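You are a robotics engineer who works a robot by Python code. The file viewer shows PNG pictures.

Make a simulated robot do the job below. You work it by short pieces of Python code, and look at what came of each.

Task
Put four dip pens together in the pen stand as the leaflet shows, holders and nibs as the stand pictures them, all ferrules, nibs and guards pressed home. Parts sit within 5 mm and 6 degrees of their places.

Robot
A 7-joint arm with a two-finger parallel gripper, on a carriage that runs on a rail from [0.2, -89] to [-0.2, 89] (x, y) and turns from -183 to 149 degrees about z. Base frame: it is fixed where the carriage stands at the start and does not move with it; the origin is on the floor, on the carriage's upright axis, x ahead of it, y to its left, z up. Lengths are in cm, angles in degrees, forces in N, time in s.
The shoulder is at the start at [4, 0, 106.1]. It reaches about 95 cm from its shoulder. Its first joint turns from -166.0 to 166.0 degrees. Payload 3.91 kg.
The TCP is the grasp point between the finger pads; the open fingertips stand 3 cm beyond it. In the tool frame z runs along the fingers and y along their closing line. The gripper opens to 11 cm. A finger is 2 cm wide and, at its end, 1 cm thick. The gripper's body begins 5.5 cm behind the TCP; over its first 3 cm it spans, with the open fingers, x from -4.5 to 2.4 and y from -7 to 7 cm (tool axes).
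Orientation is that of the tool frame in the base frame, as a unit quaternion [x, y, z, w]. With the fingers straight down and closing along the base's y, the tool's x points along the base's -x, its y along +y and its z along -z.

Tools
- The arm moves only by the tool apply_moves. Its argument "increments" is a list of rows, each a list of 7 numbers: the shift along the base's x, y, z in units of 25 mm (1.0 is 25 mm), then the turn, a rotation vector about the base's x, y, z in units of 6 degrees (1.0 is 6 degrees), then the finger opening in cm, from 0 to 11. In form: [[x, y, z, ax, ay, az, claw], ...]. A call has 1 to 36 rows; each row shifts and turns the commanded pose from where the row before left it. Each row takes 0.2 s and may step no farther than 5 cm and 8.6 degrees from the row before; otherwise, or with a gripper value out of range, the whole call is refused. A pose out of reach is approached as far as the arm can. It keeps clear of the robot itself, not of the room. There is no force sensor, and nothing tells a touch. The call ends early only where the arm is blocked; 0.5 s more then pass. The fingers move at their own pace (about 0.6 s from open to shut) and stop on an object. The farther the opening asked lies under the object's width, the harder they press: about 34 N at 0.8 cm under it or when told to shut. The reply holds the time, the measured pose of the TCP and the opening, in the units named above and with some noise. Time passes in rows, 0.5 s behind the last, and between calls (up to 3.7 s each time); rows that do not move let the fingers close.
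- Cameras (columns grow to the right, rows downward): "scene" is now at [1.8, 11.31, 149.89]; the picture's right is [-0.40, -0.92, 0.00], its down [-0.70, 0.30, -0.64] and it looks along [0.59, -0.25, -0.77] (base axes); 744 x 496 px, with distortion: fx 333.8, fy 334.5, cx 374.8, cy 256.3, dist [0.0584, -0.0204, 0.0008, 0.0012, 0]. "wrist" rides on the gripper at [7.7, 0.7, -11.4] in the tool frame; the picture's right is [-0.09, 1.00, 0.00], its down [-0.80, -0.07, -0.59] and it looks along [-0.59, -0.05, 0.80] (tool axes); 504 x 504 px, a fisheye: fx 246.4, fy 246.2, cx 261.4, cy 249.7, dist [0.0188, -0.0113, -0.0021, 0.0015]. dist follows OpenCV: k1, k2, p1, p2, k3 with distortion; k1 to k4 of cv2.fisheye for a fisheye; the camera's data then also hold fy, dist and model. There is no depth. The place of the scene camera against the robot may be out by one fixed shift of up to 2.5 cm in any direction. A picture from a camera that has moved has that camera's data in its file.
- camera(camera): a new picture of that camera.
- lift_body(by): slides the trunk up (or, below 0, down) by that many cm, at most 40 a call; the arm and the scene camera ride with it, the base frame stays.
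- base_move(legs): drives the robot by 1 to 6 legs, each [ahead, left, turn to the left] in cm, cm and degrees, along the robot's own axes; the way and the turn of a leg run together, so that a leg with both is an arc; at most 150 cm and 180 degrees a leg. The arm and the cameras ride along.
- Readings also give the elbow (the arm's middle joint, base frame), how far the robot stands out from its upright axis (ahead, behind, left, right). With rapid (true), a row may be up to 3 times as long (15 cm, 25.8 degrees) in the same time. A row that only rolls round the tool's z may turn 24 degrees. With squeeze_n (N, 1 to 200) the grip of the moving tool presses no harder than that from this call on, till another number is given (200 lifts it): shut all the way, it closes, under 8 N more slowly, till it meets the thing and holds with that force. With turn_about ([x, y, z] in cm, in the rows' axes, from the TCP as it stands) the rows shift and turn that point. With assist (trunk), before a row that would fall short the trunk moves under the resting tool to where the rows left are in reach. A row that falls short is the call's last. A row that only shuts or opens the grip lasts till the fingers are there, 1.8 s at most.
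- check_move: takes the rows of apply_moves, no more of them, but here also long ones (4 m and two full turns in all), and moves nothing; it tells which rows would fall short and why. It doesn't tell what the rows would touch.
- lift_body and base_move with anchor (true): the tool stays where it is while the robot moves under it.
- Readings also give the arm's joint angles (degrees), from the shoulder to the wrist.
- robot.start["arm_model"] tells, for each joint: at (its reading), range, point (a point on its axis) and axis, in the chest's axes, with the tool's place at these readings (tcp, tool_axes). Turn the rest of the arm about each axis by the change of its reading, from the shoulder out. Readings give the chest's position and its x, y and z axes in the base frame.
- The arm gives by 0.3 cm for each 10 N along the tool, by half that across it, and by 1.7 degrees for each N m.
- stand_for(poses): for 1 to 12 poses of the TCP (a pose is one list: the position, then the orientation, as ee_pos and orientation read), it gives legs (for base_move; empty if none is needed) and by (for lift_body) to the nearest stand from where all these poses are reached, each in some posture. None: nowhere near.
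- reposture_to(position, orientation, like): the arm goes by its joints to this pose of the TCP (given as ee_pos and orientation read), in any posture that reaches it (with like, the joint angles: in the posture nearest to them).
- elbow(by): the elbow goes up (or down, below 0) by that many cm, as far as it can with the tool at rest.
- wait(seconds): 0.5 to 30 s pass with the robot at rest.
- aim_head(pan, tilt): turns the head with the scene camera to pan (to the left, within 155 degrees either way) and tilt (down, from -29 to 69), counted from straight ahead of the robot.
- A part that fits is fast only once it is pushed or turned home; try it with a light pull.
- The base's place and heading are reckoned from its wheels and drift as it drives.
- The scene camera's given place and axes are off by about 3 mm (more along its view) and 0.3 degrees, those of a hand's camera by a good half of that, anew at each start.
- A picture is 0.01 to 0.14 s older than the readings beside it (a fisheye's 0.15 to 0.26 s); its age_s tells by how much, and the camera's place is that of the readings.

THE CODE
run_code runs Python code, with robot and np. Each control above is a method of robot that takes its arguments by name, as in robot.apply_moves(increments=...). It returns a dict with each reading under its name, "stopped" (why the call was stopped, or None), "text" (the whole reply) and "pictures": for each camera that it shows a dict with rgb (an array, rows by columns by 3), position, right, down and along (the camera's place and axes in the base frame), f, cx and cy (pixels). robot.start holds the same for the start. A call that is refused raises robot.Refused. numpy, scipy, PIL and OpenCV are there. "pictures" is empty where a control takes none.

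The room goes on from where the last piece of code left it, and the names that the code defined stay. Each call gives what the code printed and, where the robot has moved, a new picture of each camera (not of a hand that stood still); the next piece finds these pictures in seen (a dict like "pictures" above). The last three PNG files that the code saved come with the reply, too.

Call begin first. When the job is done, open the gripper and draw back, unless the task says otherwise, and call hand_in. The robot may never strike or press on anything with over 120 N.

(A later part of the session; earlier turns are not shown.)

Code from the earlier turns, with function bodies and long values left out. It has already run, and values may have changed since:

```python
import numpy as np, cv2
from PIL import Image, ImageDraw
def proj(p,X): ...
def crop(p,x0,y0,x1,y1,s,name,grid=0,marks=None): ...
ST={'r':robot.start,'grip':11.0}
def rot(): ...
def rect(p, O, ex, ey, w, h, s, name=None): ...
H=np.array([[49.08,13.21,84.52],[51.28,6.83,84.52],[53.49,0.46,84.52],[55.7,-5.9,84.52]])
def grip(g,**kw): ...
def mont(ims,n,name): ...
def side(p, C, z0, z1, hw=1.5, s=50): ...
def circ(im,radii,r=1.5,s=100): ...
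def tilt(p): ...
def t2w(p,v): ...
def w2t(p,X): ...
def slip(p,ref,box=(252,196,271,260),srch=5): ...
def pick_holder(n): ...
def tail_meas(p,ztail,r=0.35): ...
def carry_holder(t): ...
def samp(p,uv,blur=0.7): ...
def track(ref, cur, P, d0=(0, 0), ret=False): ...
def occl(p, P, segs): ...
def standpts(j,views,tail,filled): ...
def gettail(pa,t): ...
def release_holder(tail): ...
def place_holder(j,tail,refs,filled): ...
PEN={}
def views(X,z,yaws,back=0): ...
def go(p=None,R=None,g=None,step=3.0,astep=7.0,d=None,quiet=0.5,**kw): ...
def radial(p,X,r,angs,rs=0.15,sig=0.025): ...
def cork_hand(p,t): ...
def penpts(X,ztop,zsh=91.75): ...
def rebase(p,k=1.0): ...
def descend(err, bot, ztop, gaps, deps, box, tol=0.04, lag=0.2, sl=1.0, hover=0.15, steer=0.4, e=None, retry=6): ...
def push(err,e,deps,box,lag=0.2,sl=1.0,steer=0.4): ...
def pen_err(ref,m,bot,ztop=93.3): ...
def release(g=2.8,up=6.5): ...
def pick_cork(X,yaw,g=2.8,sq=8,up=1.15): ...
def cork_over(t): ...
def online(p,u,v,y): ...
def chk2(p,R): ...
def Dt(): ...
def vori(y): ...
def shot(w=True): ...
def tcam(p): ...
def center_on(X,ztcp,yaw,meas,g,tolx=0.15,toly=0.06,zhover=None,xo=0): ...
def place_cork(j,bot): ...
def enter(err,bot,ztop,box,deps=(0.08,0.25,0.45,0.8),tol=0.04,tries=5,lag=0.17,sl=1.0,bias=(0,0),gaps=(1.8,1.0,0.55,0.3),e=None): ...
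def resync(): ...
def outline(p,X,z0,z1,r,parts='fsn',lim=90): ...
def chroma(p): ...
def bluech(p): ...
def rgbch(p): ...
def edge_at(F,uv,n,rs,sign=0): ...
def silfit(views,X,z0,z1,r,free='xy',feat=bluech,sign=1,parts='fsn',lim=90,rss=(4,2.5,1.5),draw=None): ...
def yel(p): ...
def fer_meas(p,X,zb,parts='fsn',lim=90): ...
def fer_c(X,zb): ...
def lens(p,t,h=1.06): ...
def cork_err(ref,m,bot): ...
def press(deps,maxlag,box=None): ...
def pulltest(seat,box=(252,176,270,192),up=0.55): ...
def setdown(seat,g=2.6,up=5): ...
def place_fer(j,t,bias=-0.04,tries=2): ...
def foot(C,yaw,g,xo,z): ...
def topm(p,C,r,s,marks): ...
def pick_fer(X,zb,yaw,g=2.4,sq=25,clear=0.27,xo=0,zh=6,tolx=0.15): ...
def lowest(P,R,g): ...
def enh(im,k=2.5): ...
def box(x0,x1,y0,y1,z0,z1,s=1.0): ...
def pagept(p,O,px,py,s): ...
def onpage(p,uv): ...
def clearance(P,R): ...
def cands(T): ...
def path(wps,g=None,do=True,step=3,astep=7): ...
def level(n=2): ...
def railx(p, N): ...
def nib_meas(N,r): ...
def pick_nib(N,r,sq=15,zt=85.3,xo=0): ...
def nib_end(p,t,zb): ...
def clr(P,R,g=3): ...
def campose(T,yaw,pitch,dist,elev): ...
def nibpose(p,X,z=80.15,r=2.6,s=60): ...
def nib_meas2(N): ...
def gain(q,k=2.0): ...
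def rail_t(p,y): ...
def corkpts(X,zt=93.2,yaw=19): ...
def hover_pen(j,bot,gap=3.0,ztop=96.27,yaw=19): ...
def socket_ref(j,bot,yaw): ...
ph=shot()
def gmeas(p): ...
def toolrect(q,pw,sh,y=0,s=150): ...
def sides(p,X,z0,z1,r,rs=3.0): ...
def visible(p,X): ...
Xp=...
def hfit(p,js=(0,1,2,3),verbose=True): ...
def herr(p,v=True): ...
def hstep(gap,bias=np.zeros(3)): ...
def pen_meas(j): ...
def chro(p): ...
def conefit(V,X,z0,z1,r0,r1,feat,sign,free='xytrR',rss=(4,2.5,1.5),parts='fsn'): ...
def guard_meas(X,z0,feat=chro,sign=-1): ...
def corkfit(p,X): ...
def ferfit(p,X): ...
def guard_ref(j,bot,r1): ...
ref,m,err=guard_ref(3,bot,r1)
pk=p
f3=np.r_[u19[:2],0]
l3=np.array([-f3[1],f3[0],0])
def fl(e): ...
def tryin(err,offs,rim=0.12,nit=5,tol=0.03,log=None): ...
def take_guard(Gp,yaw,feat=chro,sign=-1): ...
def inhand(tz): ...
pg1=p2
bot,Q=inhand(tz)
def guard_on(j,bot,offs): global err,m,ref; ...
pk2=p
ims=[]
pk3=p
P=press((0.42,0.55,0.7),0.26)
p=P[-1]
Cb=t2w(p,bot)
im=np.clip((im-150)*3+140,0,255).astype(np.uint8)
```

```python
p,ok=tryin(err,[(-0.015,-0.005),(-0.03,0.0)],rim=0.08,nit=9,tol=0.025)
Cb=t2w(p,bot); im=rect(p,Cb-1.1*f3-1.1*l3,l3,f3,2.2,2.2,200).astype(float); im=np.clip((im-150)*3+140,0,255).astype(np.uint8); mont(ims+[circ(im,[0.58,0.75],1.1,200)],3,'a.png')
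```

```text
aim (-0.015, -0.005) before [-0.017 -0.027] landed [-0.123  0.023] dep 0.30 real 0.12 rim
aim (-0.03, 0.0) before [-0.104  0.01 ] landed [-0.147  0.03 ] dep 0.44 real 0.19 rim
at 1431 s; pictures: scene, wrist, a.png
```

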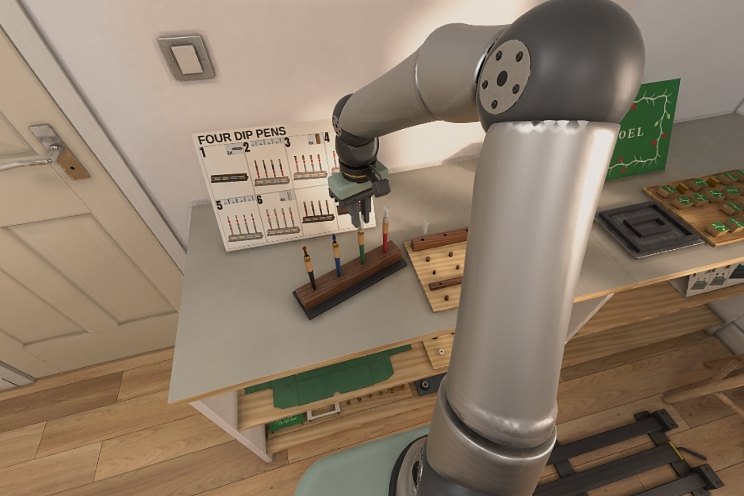

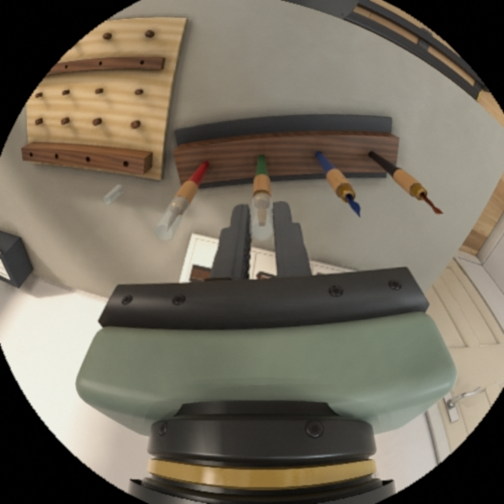

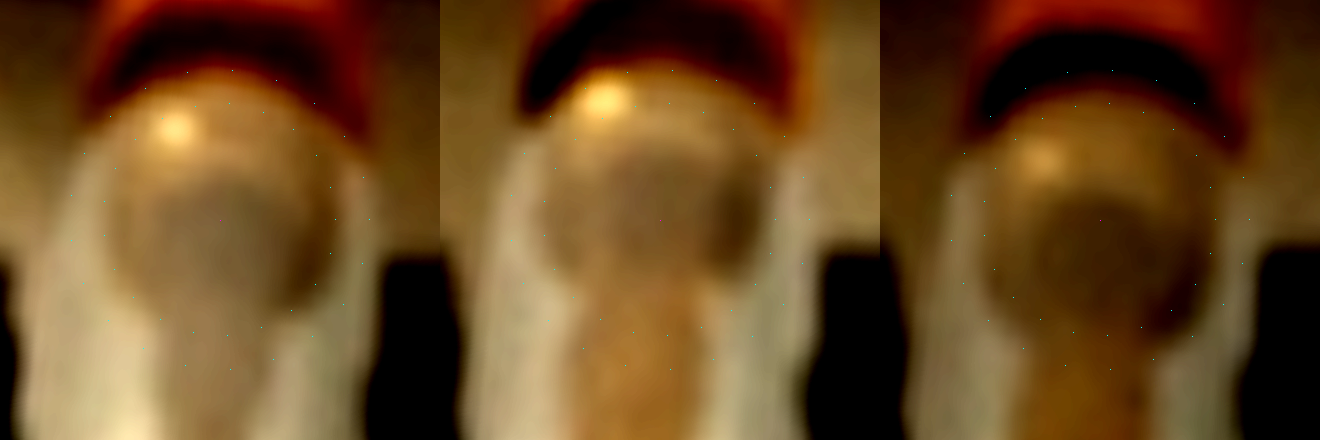

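```python
pk4=p; go(d=[0,0,0.9],step=0.5); p5=shot(); print(fl(err(p5)).round(3),ST['r']['gripper_width'],tilt(p5))
def g_(q): 
    a=np.array(crop(q,246,182,278,246,12,None)).astype(float); return np.clip((a-np.median(a))*2+140,0,255).astype(np.uint8)
mont([g_(q) for q in (pk2,pk4,p5)],3,'a.png')
```

```text
[-0.066 -0.021] 1.41 [0.49 0.16]
at 1433 s; pictures: scene, wrist, a.png
```

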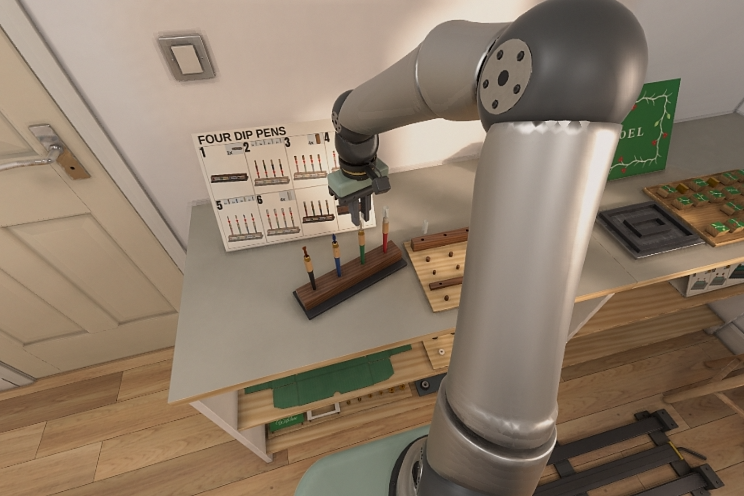

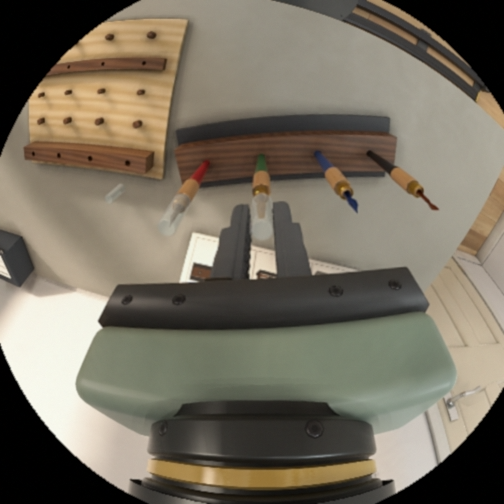

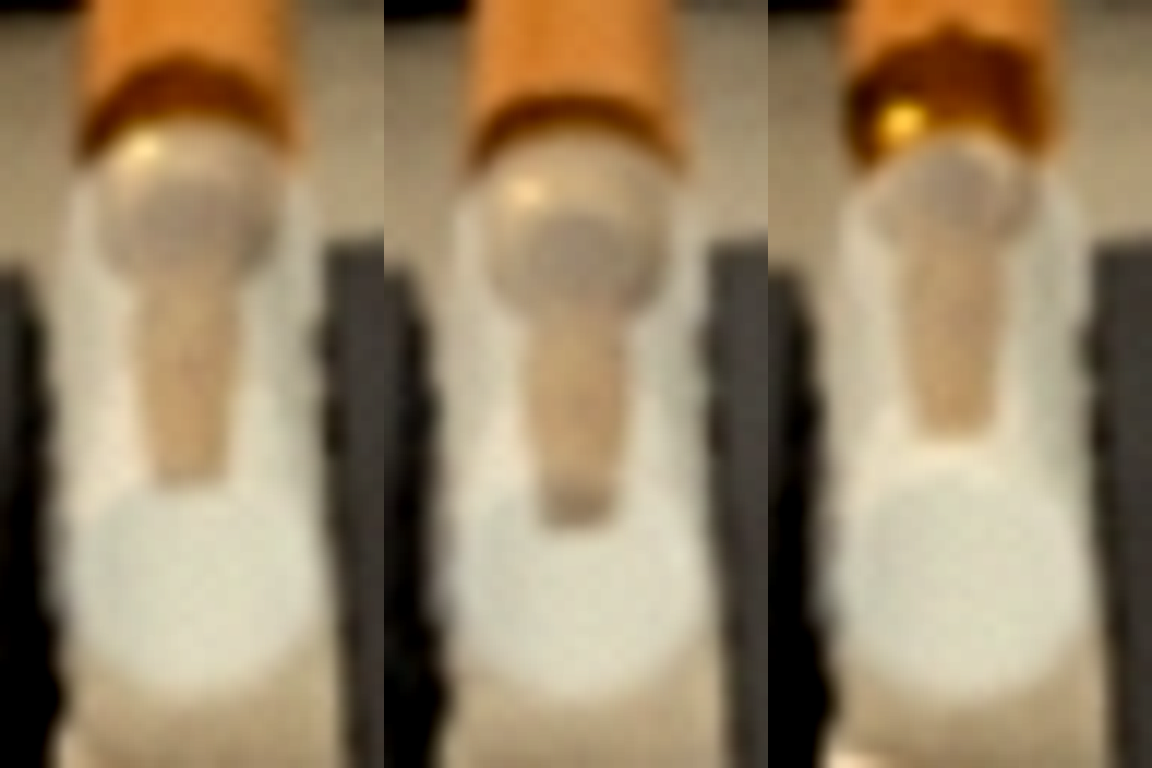

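```python
def descend(err,of,rim,start=1.65,stp=0.3,tol=0.045,c0=None):
    z0,o=ST['z0'],ST['o']; bias=of[0]*f3+of[1]*l3; aims=[]
    for rep in range(4):
        c=ST['cp'][:2] if not aims else np.mean(aims[-3:],axis=0)+bias[:2]
        go([c[0],c[1],z0-o-rim+start+0.4],step=1,quiet=1.5); log=[]
        for gap in np.arange(start,0.1,-stp):
            if aims: c=np.mean(aims[-3:],axis=0)+bias[:2]
            go([c[0],c[1],z0-o-rim+gap],step=0.6); p=shot(); e=err(p); aims.append(ST['cp'][:2]+e[:2]); log.append(-fl(e)-of)
        print('miss on the way',np.round(log,2).tolist())
        if np.hypot(*log[-1])<tol+0.005*rep: break
        start=1.05
    ok=True
    for dep in (rim+0.15,rim+0.29,rim+0.43):
        go([ST['cp'][0],ST['cp'][1],z0-o-dep],step=0.6,quiet=1.5); p=shot(); l=p['pt'][2]-ST['cp'][2]-o; print('  dep %.2f real %.2f'%(dep,dep-l),'miss',(-fl(err(p))-of).round(3))
        if l>0.19: ok=False; break
    return p,ok
def mouth(p,bot):
    Cb=t2w(p,bot); im=rect(p,Cb-1.1*f3-1.1*l3,l3,f3,2.2,2.2,200).astype(float); im=np.clip((im-np.median(im))*3+130,0,255).astype(np.uint8); return circ(im,[0.58,0.75],1.1,200)
grip(0,squeeze_n=20); bot=bot+np.array([0.09,0,0]); Pk=corkpts(m); err=lambda p: m+track(ref,p,Pk)-t2w(p,bot)
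p,ok=descend(err,np.array([0.0,0.0]),0.08); print(ok)
mont([mouth(pk4,bot),mouth(p,bot)],2,'a.png')
```

```text
miss on the way [[0.02, 0.02], [-0.02, -0.05], [0.03, 0.03], [0.03, 0.04], [-0.0, 0.05], [0.02, 0.0]]
  dep 0.23 real 0.20 miss [-0.028  0.008]
  dep 0.37 real 0.38 miss [-0.023  0.02 ]
  dep 0.51 real 0.49 miss [-0.013  0.019]
True
at 1443 s; pictures: scene, wrist, a.png
```

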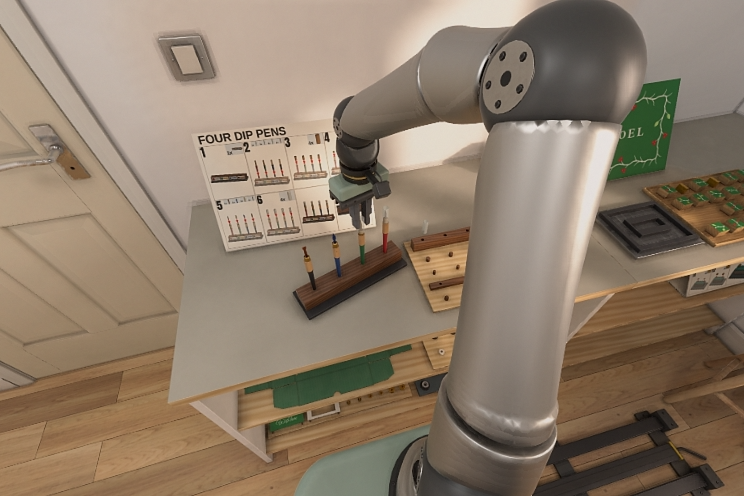

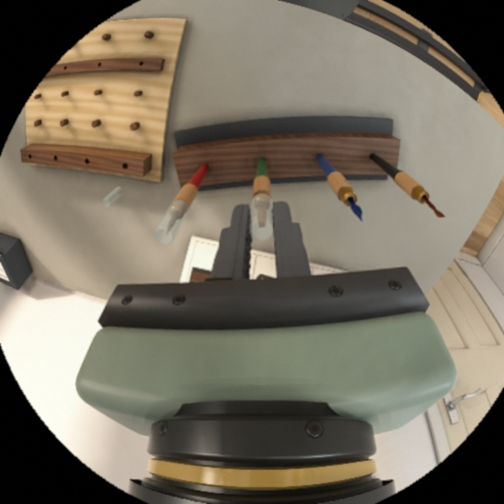

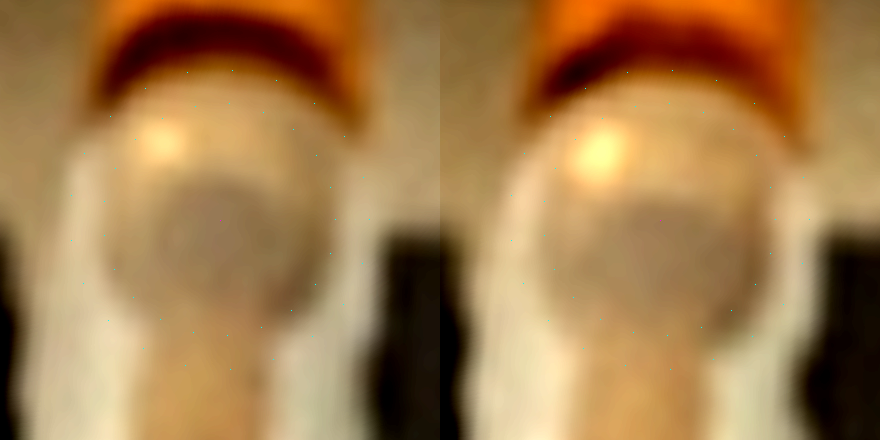

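```python
P=press((0.68,0.85,1.0,1.15,1.3,1.45,1.58,1.7,1.8),0.46)
Image.fromarray(np.hstack([np.array(crop(q,241,160,281,250,8,None)) for q in (P[0],P[len(P)//2],P[-1])])).save('a.png')
```

```text
dep 0.68 real 0.59 lag 0.09 xy [0.01 0.05] [0.48 0.18] w 1.37
dep 0.85 real 0.83 lag 0.02 xy [-0.12 -0.  ] [0.48 0.13] w 1.37
dep 1.00 real 1.02 lag -0.02 xy [-0.12  0.04] [0.51 0.07] w 1.37
dep 1.15 real 1.20 lag -0.05 xy [-0.05  0.07] [0.51 0.11] w 1.37
dep 1.30 real 1.24 lag 0.06 xy [-0.05  0.02] [0.5  0.09] w 1.37
dep 1.45 real 1.18 lag 0.27 xy [-0.07  0.03] [0.52 0.1 ] w 1.37
dep 1.58 real 1.28 lag 0.30 xy [-0.09  0.01] [0.55 0.09] w 1.37
dep 1.70 real 1.25 lag 0.45 xy [-0.08  0.2 ] [0.45 0.08] w 1.37
dep 1.80 real 1.26 lag 0.54 xy [-0.07  0.2 ] [0.47 0.08] w 1.37
at 1452 s; pictures: scene, wrist, a.png
```

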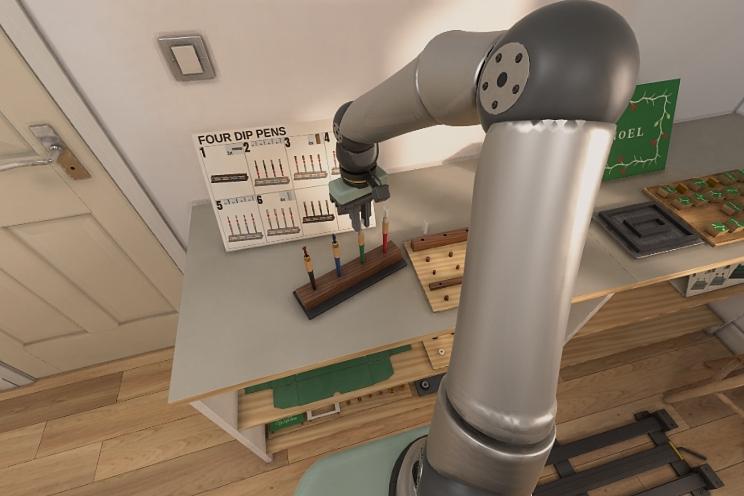

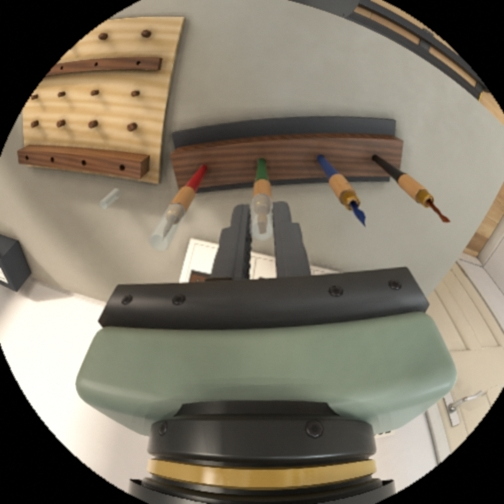

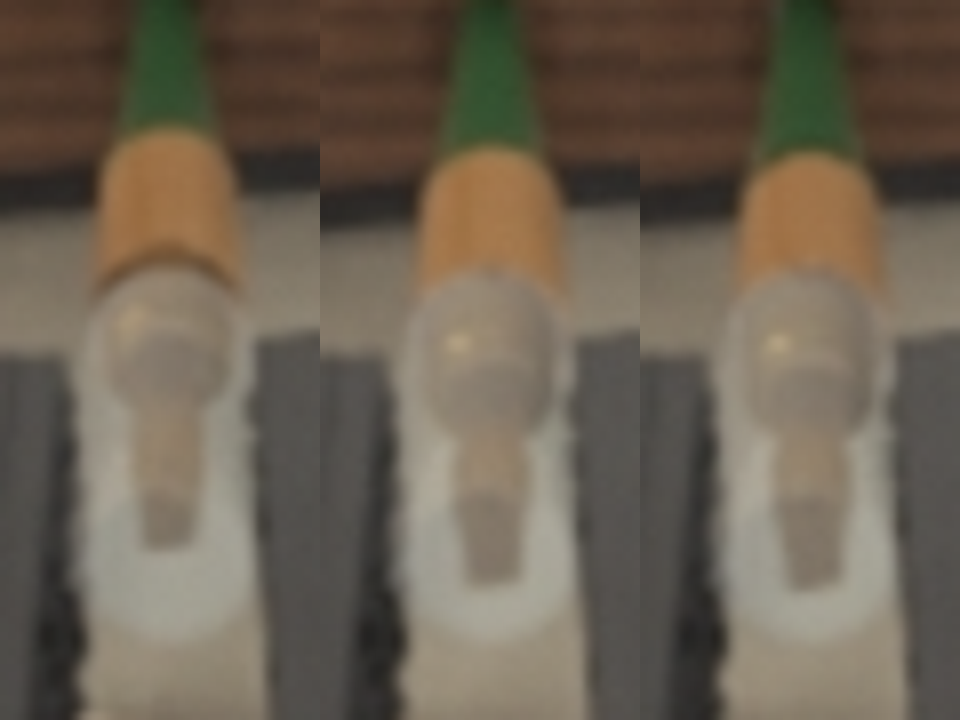

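```python
a,b,s=pulltest(1.25,(252,170,270,188),up=1.0)
Image.fromarray(np.hstack([np.array(crop(q,241,150,281,250,6,None)) for q in (a,b)])).save('b.png')
if abs(s[1])<1.5:
    p=setdown(1.25,3.2,7.0)
    Image.fromarray(np.array(crop(p,171,110,341,230,6,None))).save('a.png')
```

```text
pull: rose 0.91 shift of holder in picture (-0.2, -3.4, 0.99)
at 1455 s; pictures: scene, wrist, b.png
```

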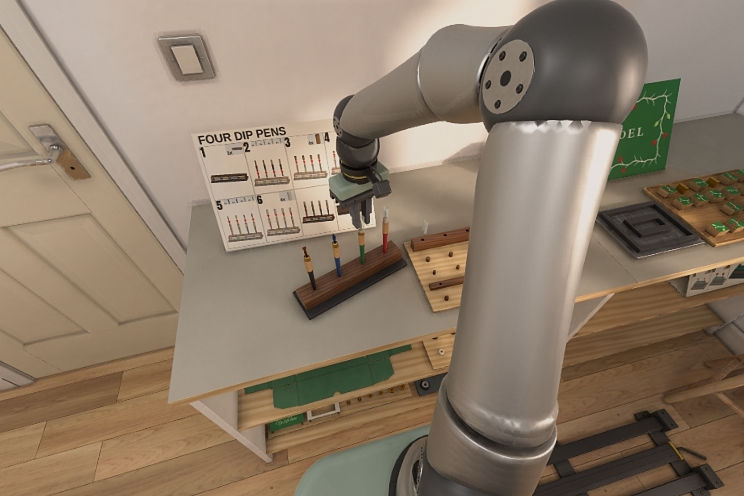

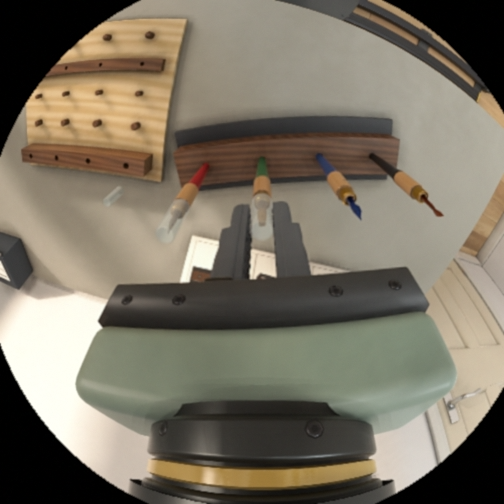

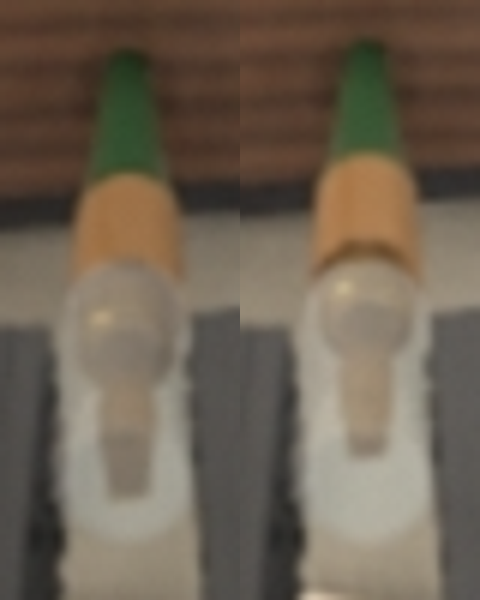

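```python
z0,o=ST['z0'],ST['o']
go([ST['cp'][0],ST['cp'][1],z0-1.2-o],step=0.3); p1=shot(); grip(2.8); p2=shot(); print(z0-p2['pt'][2],tilt(p2))
p3=level()
mont([np.array(crop(q,241,160,281,250,8,None)) for q in (p1,p2,p3)],3,'a.png')
```

```text
1.262318476185385 [0.51 0.07]
tilt [-0.17 -0.28]
at 1460 s; pictures: scene, wrist, a.png
```

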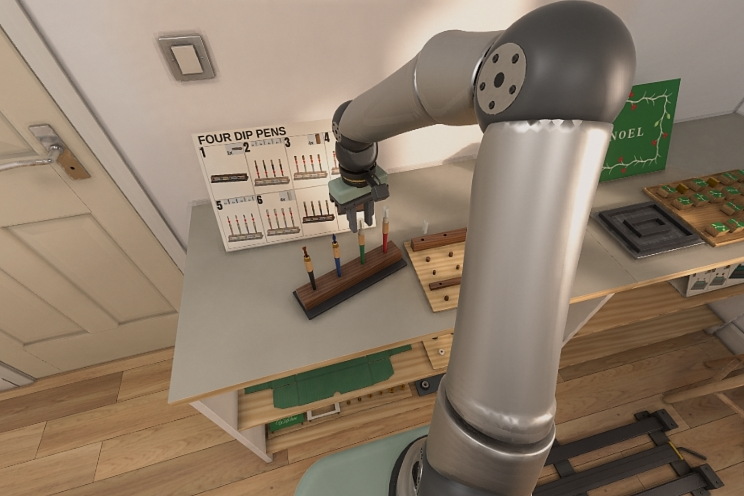

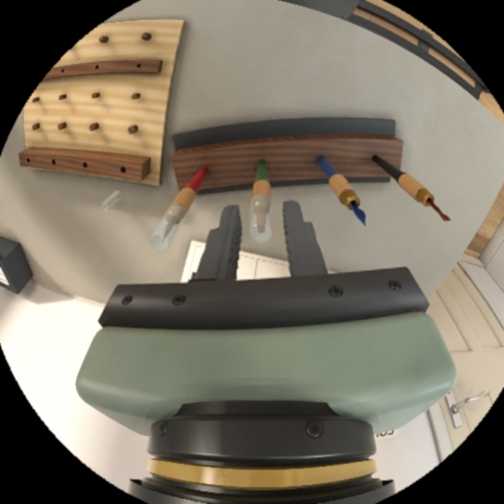

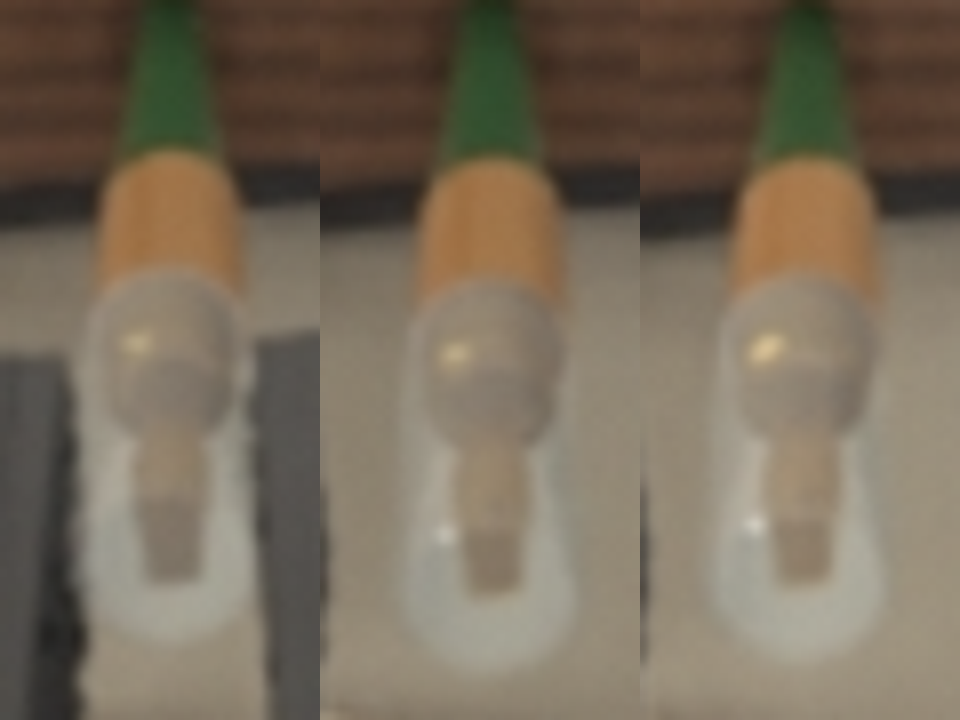

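```python
def pen_axis(p,j):
    x,e=silfit([p],PEN[j],91.82,94.6,0.74,free='xy',feat=rgbch,sign=0,parts='sn',rss=(3,2,1.5)); return np.array([x[0],x[1],96.27])
for k in range(4):
    p=shot(); t=w2t(p,pen_axis(p,2)); print(t.round(3),tilt(p))
    if abs(t[1]-0.0)<0.05: break
    d=(t2w(p,[0,t[1],0])-p['pt'])*0.7; go(d=[d[0],d[1],0.15*(-1)**k])
grip(0,squeeze_n=10); p0=shot(); print(ST['r']['gripper_width'])
ST['z0']=(p0['pt'][2]+p['pt'][2])/2+1.25; ST['o']=ST['z0']-1.25-ST['cp'][2]; print(ST['o'])
grip(0,squeeze_n=25)
P=press((1.38,1.52,1.66,1.8,1.92),0.52)
mont([np.array(crop(q,241,160,281,250,8,None)) for q in (p0,P[0],P[-1])],3,'a.png')
```

```text
[ 0.221 -0.042 -4.12 ] [-0.17 -0.29]
1.38
-0.02537107269029093
dep 1.38 real 1.20 lag 0.18 xy [ 0.12 -0.02] [-0.17 -0.22] w 1.36
dep 1.52 real 1.29 lag 0.23 xy [ 0.03 -0.11] [-0.11 -0.14] w 1.36
dep 1.66 real 1.31 lag 0.35 xy [ 0.04 -0.09] [-0.07 -0.17] w 1.36
dep 1.80 real 1.30 lag 0.50 xy [ 0.04 -0.06] [ 0.05 -0.19] w 1.36
dep 1.92 real 1.29 lag 0.63 xy [-0.   -0.02] [ 0.07 -0.26] w 1.36
at 1468 s; pictures: scene, wrist, a.png
```

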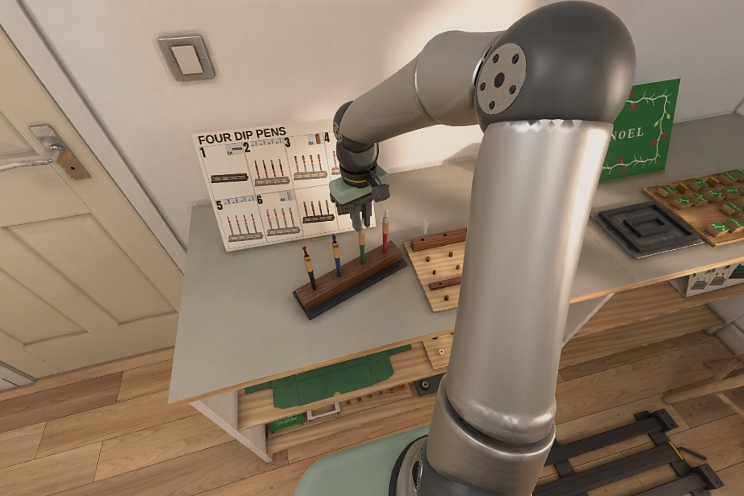

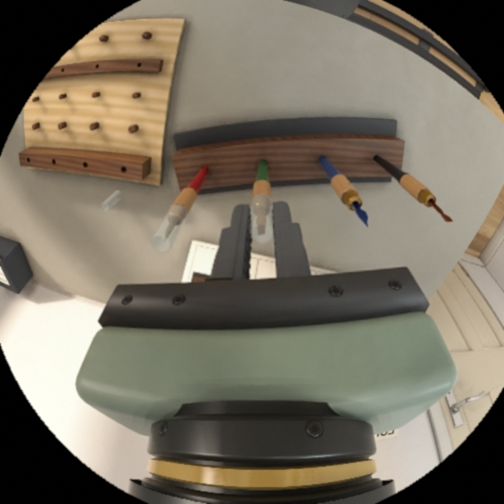

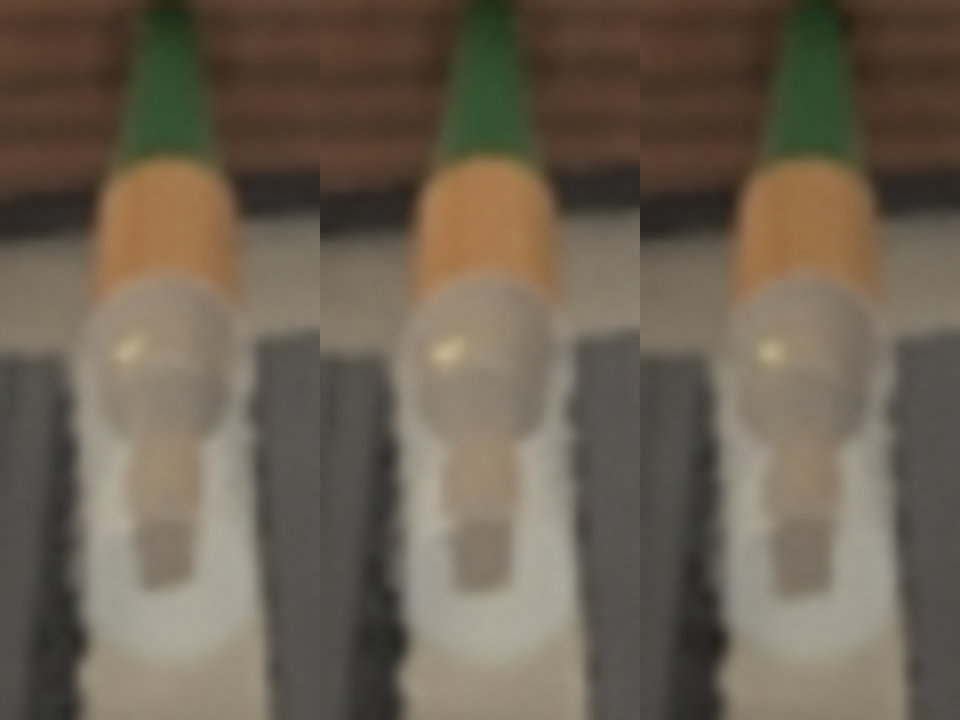

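```python
a,b,s=pulltest(1.29,(252,170,270,188),up=1.0)
Image.fromarray(np.hstack([np.array(crop(q,241,150,281,250,8,None)) for q in (a,b)])).save('b.png')
```

```text
pull: rose 1.11 shift of holder in picture (0.2, -4.2, 0.99)
at 1471 s; pictures: scene, wrist, b.png
```

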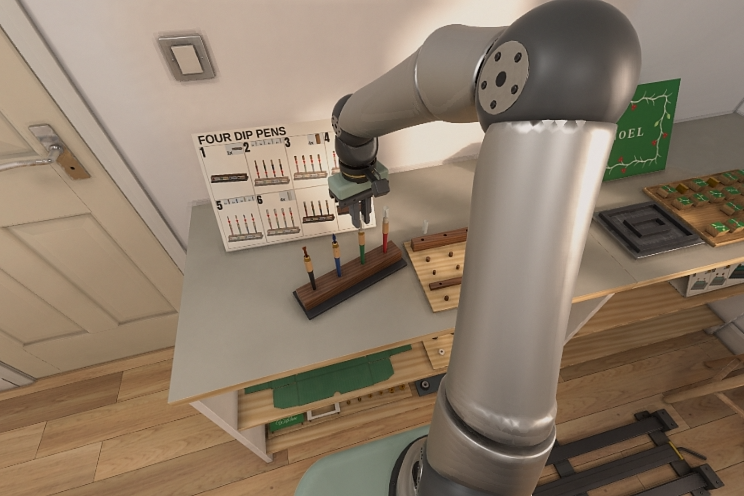

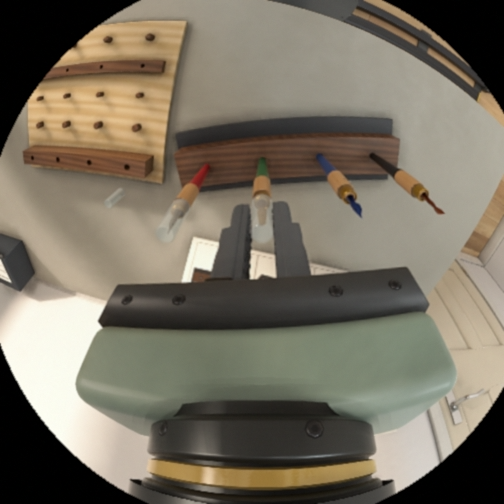

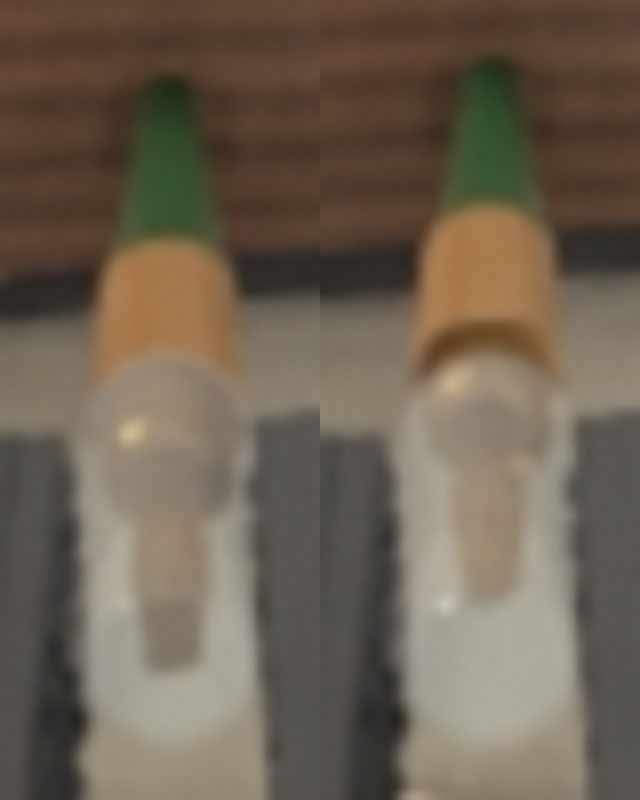

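```python
z0,o=ST['z0'],ST['o']; CB=(252,172,270,188); SB=(200,140,245,185)
def rep_(tag,p,r):
    ax=pen_axis(p,2); print(tag,'real %.2f lag %.2f'%(z0-p['pt'][2],p['pt'][2]-ST['cp'][2]-o),'pen in pic',slip(p,r,CB,srch=6)[:2],'stand in pic',slip(p,r,SB,srch=6)[:2],'pen-PEN',(ax-PEN[2])[:2].round(2),'tcp',p['pt'][:2].round(2),tilt(p))
for dep in (0.5,0.8,1.0,1.1,1.2,1.3,1.45,1.65):
    go([ST['cp'][0],ST['cp'][1],z0-dep-o],step=0.4,quiet=2); p=shot(); rep_('down %.2f'%dep,p,a)
L=[]
for dep in (1.4,1.3,1.2,1.1,1.0,0.85):
    go([ST['cp'][0],ST['cp'][1],z0-dep-o],step=0.2,quiet=2); p=shot(); rep_('up %.2f'%dep,p,a); L.append(p)
mont([np.array(crop(q,243,165,279,250,6,None)) for q in L],6,'a.png')
print(H[2],PEN[2])
```

```text
down 0.50 real 0.58 lag -0.08 pen in pic (0.2, -3.0) stand in pic (1.6, -1.6) pen-PEN [0.16 0.03] tcp [53.49  0.45] [-0.12 -0.27]
down 0.80 real 0.77 lag 0.03 pen in pic (-0.2, -1.6) stand in pic (0.8, -0.4) pen-PEN [ 0.08 -0.05] tcp [53.32  0.38] [-0.12 -0.27]
down 1.00 real 0.99 lag 0.01 pen in pic (-0.4, -0.6) stand in pic (0.6, 0.0) pen-PEN [0.06 0.04] tcp [53.32  0.47] [-0.2 -0.2]
down 1.10 real 1.16 lag -0.06 pen in pic (-0.2, -0.2) stand in pic (0.4, 0.2) pen-PEN [ 0.13 -0.06] tcp [53.38  0.37] [-0.1 -0.2]
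down 1.20 real 1.22 lag -0.02 pen in pic (-0.2, 0.2) stand in pic (0.2, 0.4) pen-PEN [-0.    0.07] tcp [53.26  0.5 ] [-0.23 -0.2 ]
down 1.30 real 1.28 lag 0.02 pen in pic (-0.4, 0.2) stand in pic (0.0, 0.6) pen-PEN [0.11 0.03] tcp [53.37  0.48] [-0.1  -0.24]
down 1.45 real 1.30 lag 0.15 pen in pic (-0.4, 0.2) stand in pic (0.0, 0.4) pen-PEN [0.11 0.04] tcp [53.37  0.49] [-0.05 -0.25]
down 1.65 real 1.32 lag 0.33 pen in pic (-0.4, 0.2) stand in pic (-0.4, 0.2) pen-PEN [ 0.11 -0.06] tcp [53.36  0.38] [ 0.08 -0.22]
up 1.40 real 1.33 lag 0.07 pen in pic (-0.2, 0.2) stand in pic (0.4, 0.6) pen-PEN [ 0.08 -0.07] tcp [53.34  0.36] [-0.05 -0.2 ]
up 1.30 real 1.33 lag -0.03 pen in pic (-0.2, 0.2) stand in pic (0.6, 0.6) pen-PEN [ 0.07 -0.07] tcp [53.34  0.36] [-0.05 -0.2 ]
up 1.20 real 1.17 lag 0.03 pen in pic (-0.2, 0.2) stand in pic (-0.2, 0.2) pen-PEN [0.12 0.  ] tcp [53.34  0.43] [-0.16 -0.24]
up 1.10 real 1.13 lag -0.03 pen in pic (-0.6, -0.4) stand in pic (0.0, 0.0) pen-PEN [0.09 0.09] tcp [53.34  0.54] [-0.12 -0.14]
up 1.00 real 1.07 lag -0.07 pen in pic (-0.6, -0.8) stand in pic (0.2, -0.2) pen-PEN [ 0.1  -0.04] tcp [53.39  0.44] [-0.2  -0.34]
up 0.85 real 0.97 lag -0.12 pen in pic (-0.6, -1.2) stand in pic (0.2, -0.4) pen-PEN [ 0.09 -0.06] tcp [53.35  0.41] [-0.07 -0.22]
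[53.49  0.46 84.52] [53.51145158  0.42798841 96.27      ]
at 1484 s; pictures: scene, wrist, a.png
```

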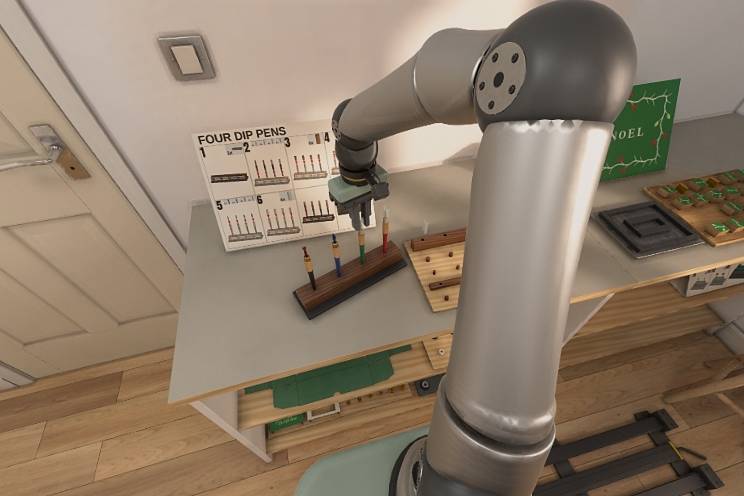

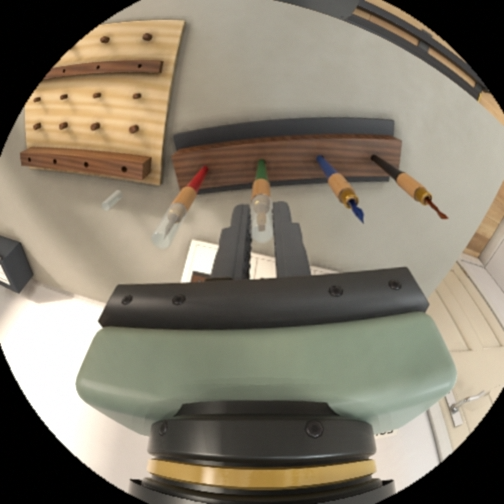

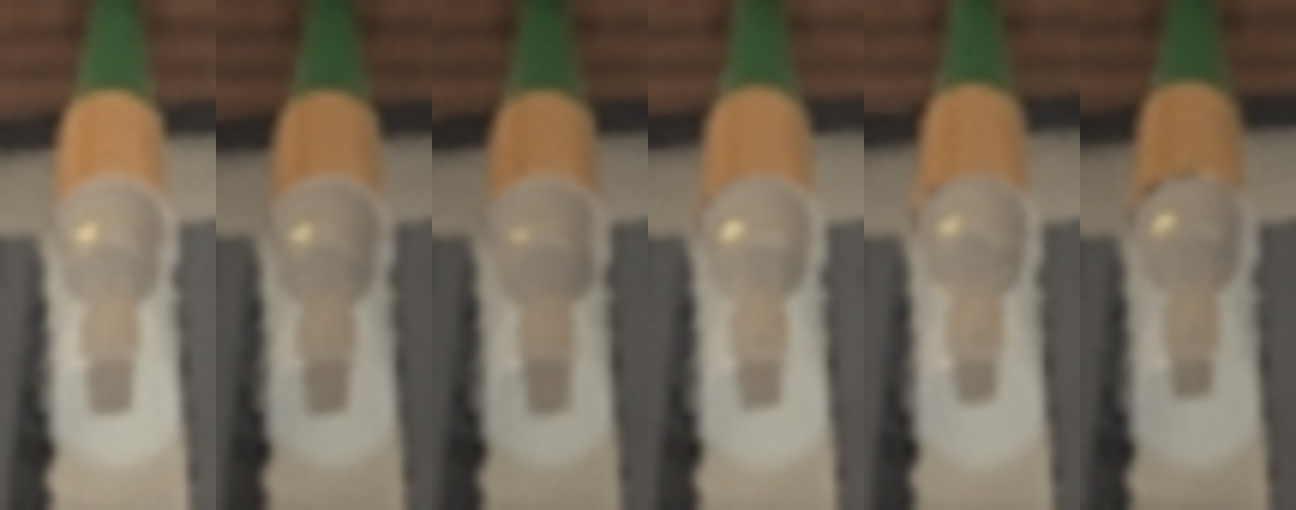

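```python
grip(0,squeeze_n=34)
P=press((1.3,1.6,1.85,2.1,2.3),0.95); robot.wait(seconds=2); pz=shot(); rep_('held',pz,a)
L=[pz]
for dep in (1.7,1.35,1.1,0.8):
    go([ST['cp'][0],ST['cp'][1],z0-dep-o],step=0.3,quiet=2); p=shot(); rep_('up %.2f'%dep,p,a); L.append(p)
mont([np.array(crop(q,243,165,279,250,7,None)) for q in L],5,'a.png')
```

```text
dep 1.30 real 1.27 lag 0.03 xy [-0.03  0.01] [-0.08 -0.2 ] w 1.34
dep 1.60 real 1.32 lag 0.28 xy [0.02 0.04] [ 0.08 -0.17] w 1.34
dep 1.85 real 1.32 lag 0.53 xy [-0.07 -0.01] [ 0.12 -0.33] w 1.34
dep 2.10 real 1.36 lag 0.74 xy [ 0.   -0.05] [ 0.21 -0.22] w 1.34
dep 2.30 real 1.38 lag 0.92 xy [ 0.07 -0.12] [ 0.22 -0.27] w 1.34
held real 1.38 lag 0.92 pen in pic (-0.6, 0.0) stand in pic (0.2, -0.8) pen-PEN [ 0.2  -0.17] tcp [53.45  0.3 ] [ 0.25 -0.27]
up 1.70 real 1.31 lag 0.39 pen in pic (-0.6, 0.0) stand in pic (0.2, 0.4) pen-PEN [-0.03 -0.02] tcp [53.22  0.45] [ 0.14 -0.21]
up 1.35 real 1.29 lag 0.06 pen in pic (-0.6, 0.0) stand in pic (-0.4, 0.0) pen-PEN [ 0.07 -0.01] tcp [53.35  0.46] [-0.12 -0.3 ]
up 1.10 real 1.21 lag -0.11 pen in pic (-0.8, -0.2) stand in pic (-0.4, 0.0) pen-PEN [ 0.05 -0.04] tcp [53.33  0.45] [-0.12 -0.27]
up 0.80 real 0.80 lag 0.00 pen in pic (-0.6, -1.8) stand in pic (0.6, -0.6) pen-PEN [0.03 0.03] tcp [53.29  0.48] [-0.07 -0.18]
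at 1497 s; pictures: scene, wrist, a.png
```

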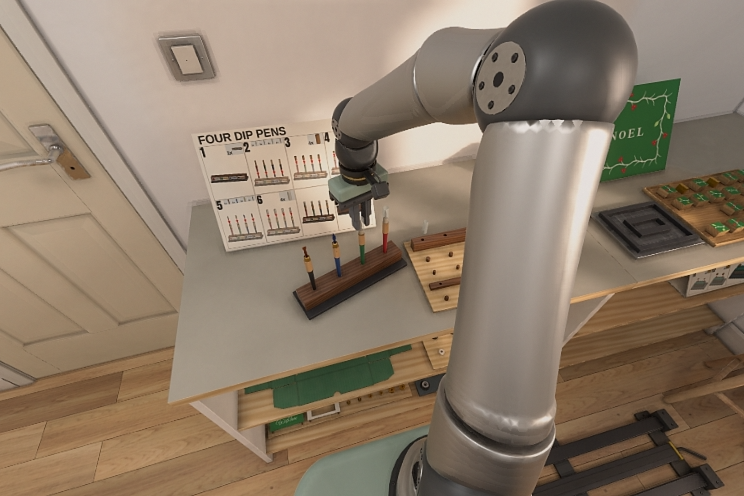

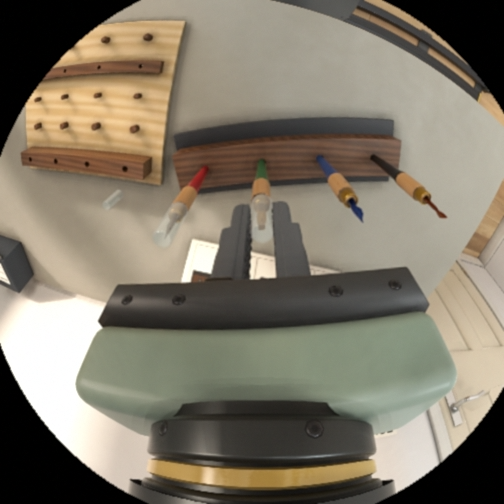

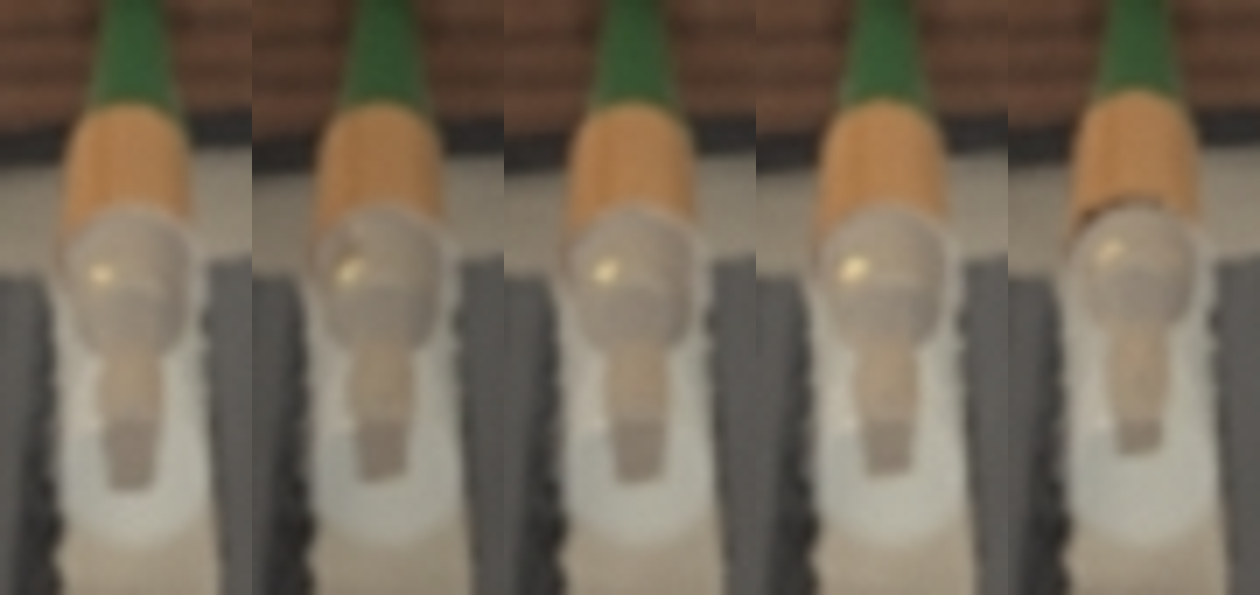

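```python
grip(0,squeeze_n=12); go(d=[0,0,1.5],step=0.4); go(d=[0,0,3.5],step=1); go(d=list(2.5*f3),step=1)
L=[]
for k in range(6):
    robot.wait(seconds=0.5); L.append(shot())
uv=proj(L[0],[np.r_[PEN[2][:2],96.5],np.r_[PEN[1][:2],96.5]]).astype(int)
mont([np.array(crop(q,uv[i][0]-15,uv[i][1]-20,uv[i][0]+15,uv[i][1]+25,7,None)) for i in (0,1) for q in L],6,'a.png')
```

```text
at 1507 s; pictures: scene, wrist, a.png
```

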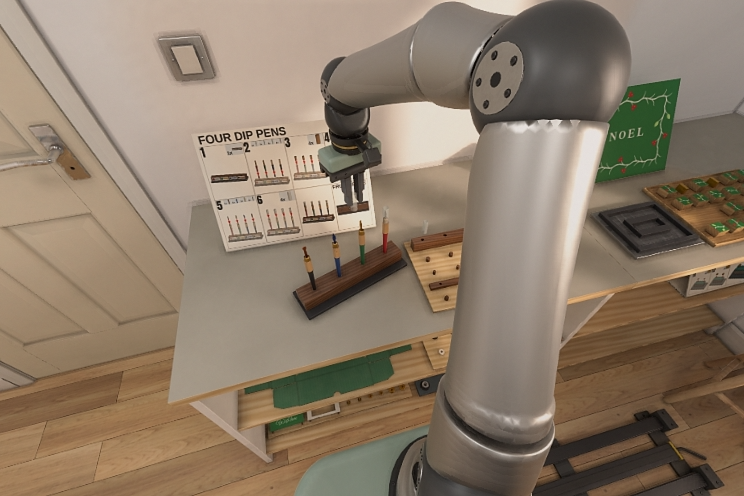

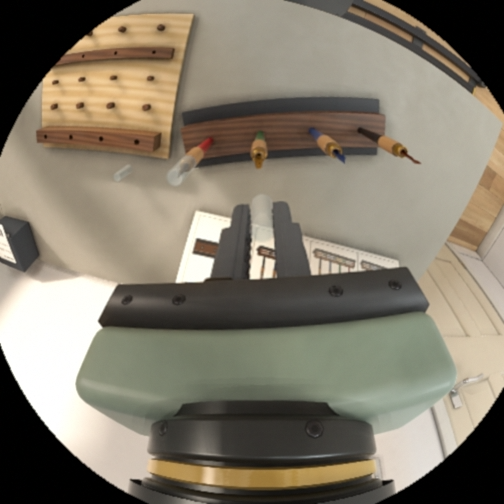

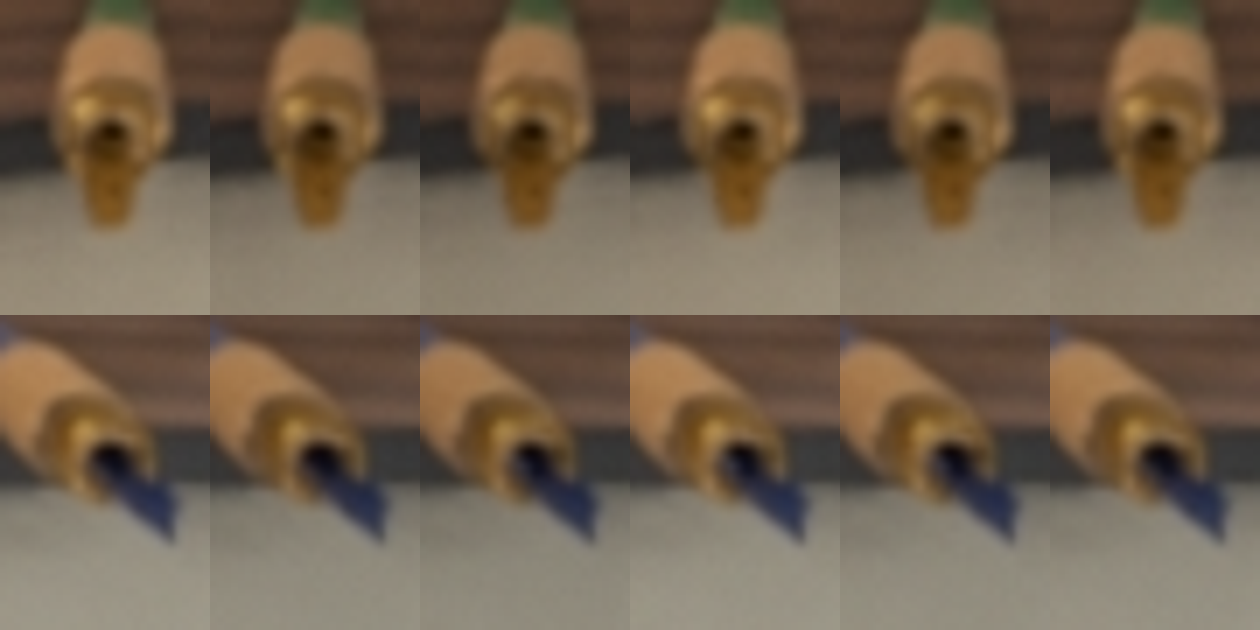

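```python
ims=[]
for q in (ph,):
    d_,_,_=hfit(q)
    for j in (3,2,1,0):
        im,e_=side(q,Xp[j]+d_[:2],91.3,99.5,1.1,100); im=im.copy()
        for z in np.arange(91.5,99.5,0.5): im[int((99.5-z)*100),:12 if z%1 else 30]=(255,0,255)
        ims.append(im)
        print(j,'camera dist',np.hypot(*(q['position'][:2]-Xp[j])).round(1),'cam z',q['position'][2].round(2))
Image.fromarray(np.hstack(ims)).save('a.png')
```

```text
3 camera dist 14.1 cam z 93.49
2 camera dist 14.5 cam z 93.49
1 camera dist 17.7 cam z 93.49
0 camera dist 22.7 cam z 93.49
at 1507 s; pictures: a.png
```

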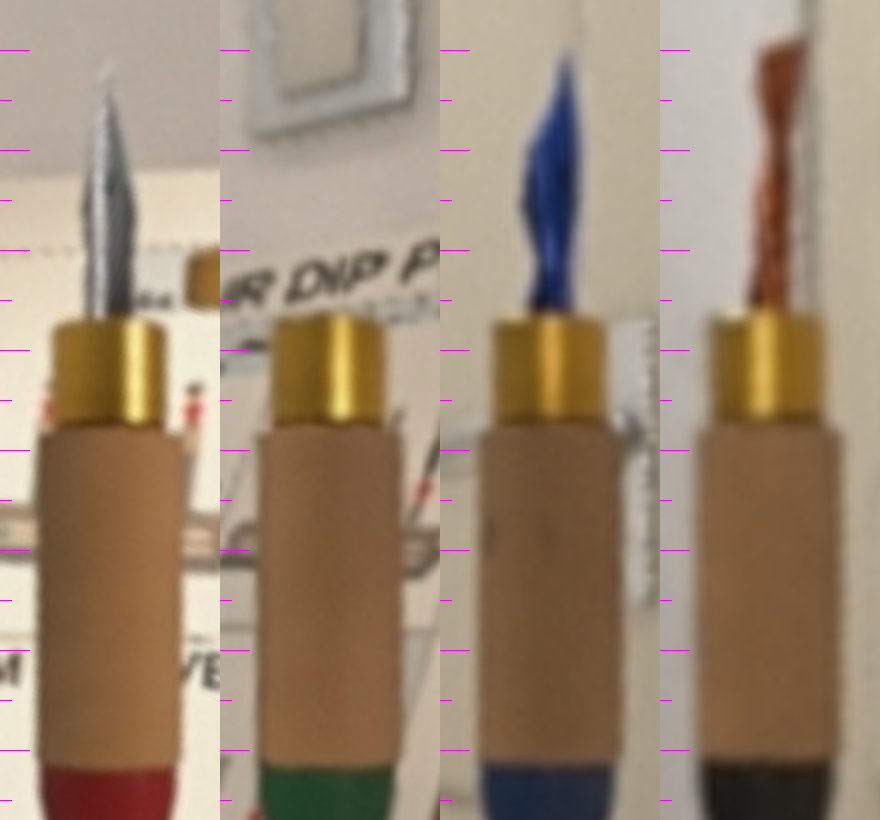

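```python
tz2=95.17-(z0-1.30); print('mouth below TCP',tz2)   # seat on the cork as a height reference
go([50,-12,107.5],step=2.5); go([49,-21,100],step=2.5)
bot,Q=inhand(tz2+0.1); print(bot.round(3))
for q in Q: print(conefit([tcam(q)],bot,bot[2],bot[2]+4.3,0.76,0.685,chro,-1,free='xy',rss=(2.5,1.5),parts='n')[0][:2].round(3),conefit([tcam(q)],bot,bot[2],bot[2]+4.3,0.76,0.685,chro,-1,free='xy',rss=(2.5,1.5),parts='f')[0][:2].round(3))
q=pg1; print('first guard',conefit([tcam(q)],[0,0],-5.264,-5.264+4.3,0.76,0.685,chro,-1,free='xy',rss=(2.5,1.5),parts='n')[0][:2].round(3),conefit([tcam(q)],[0,0],-5.264,-5.264+4.3,0.76,0.685,chro,-1,free='xy',rss=(2.5,1.5),parts='f')[0][:2].round(3))
Image.fromarray(np.hstack([np.array(crop(q,241,180,281,250,7,None)) for q in [pg1]+Q])).save('a.png')
```

```text
mouth below TCP -5.170919304453264
[[0.11, -0.013], [0.136, 0.024], [0.091, 0.017], [-0.082, 0.096], [0.107, -0.021], [0.125, 0.024]] tz -5.071 w 1.38
[ 0.108  0.021 -5.071]
[0.132 0.008] [ 0.103 -0.008]
[0.123 0.013] [0.091 0.025]
[0.12  0.007] [ 0.107 -0.003]
first guard [ 0.004 -0.01 ] [-0.017  0.006]
at 1515 s; pictures: scene, wrist, a.png
```

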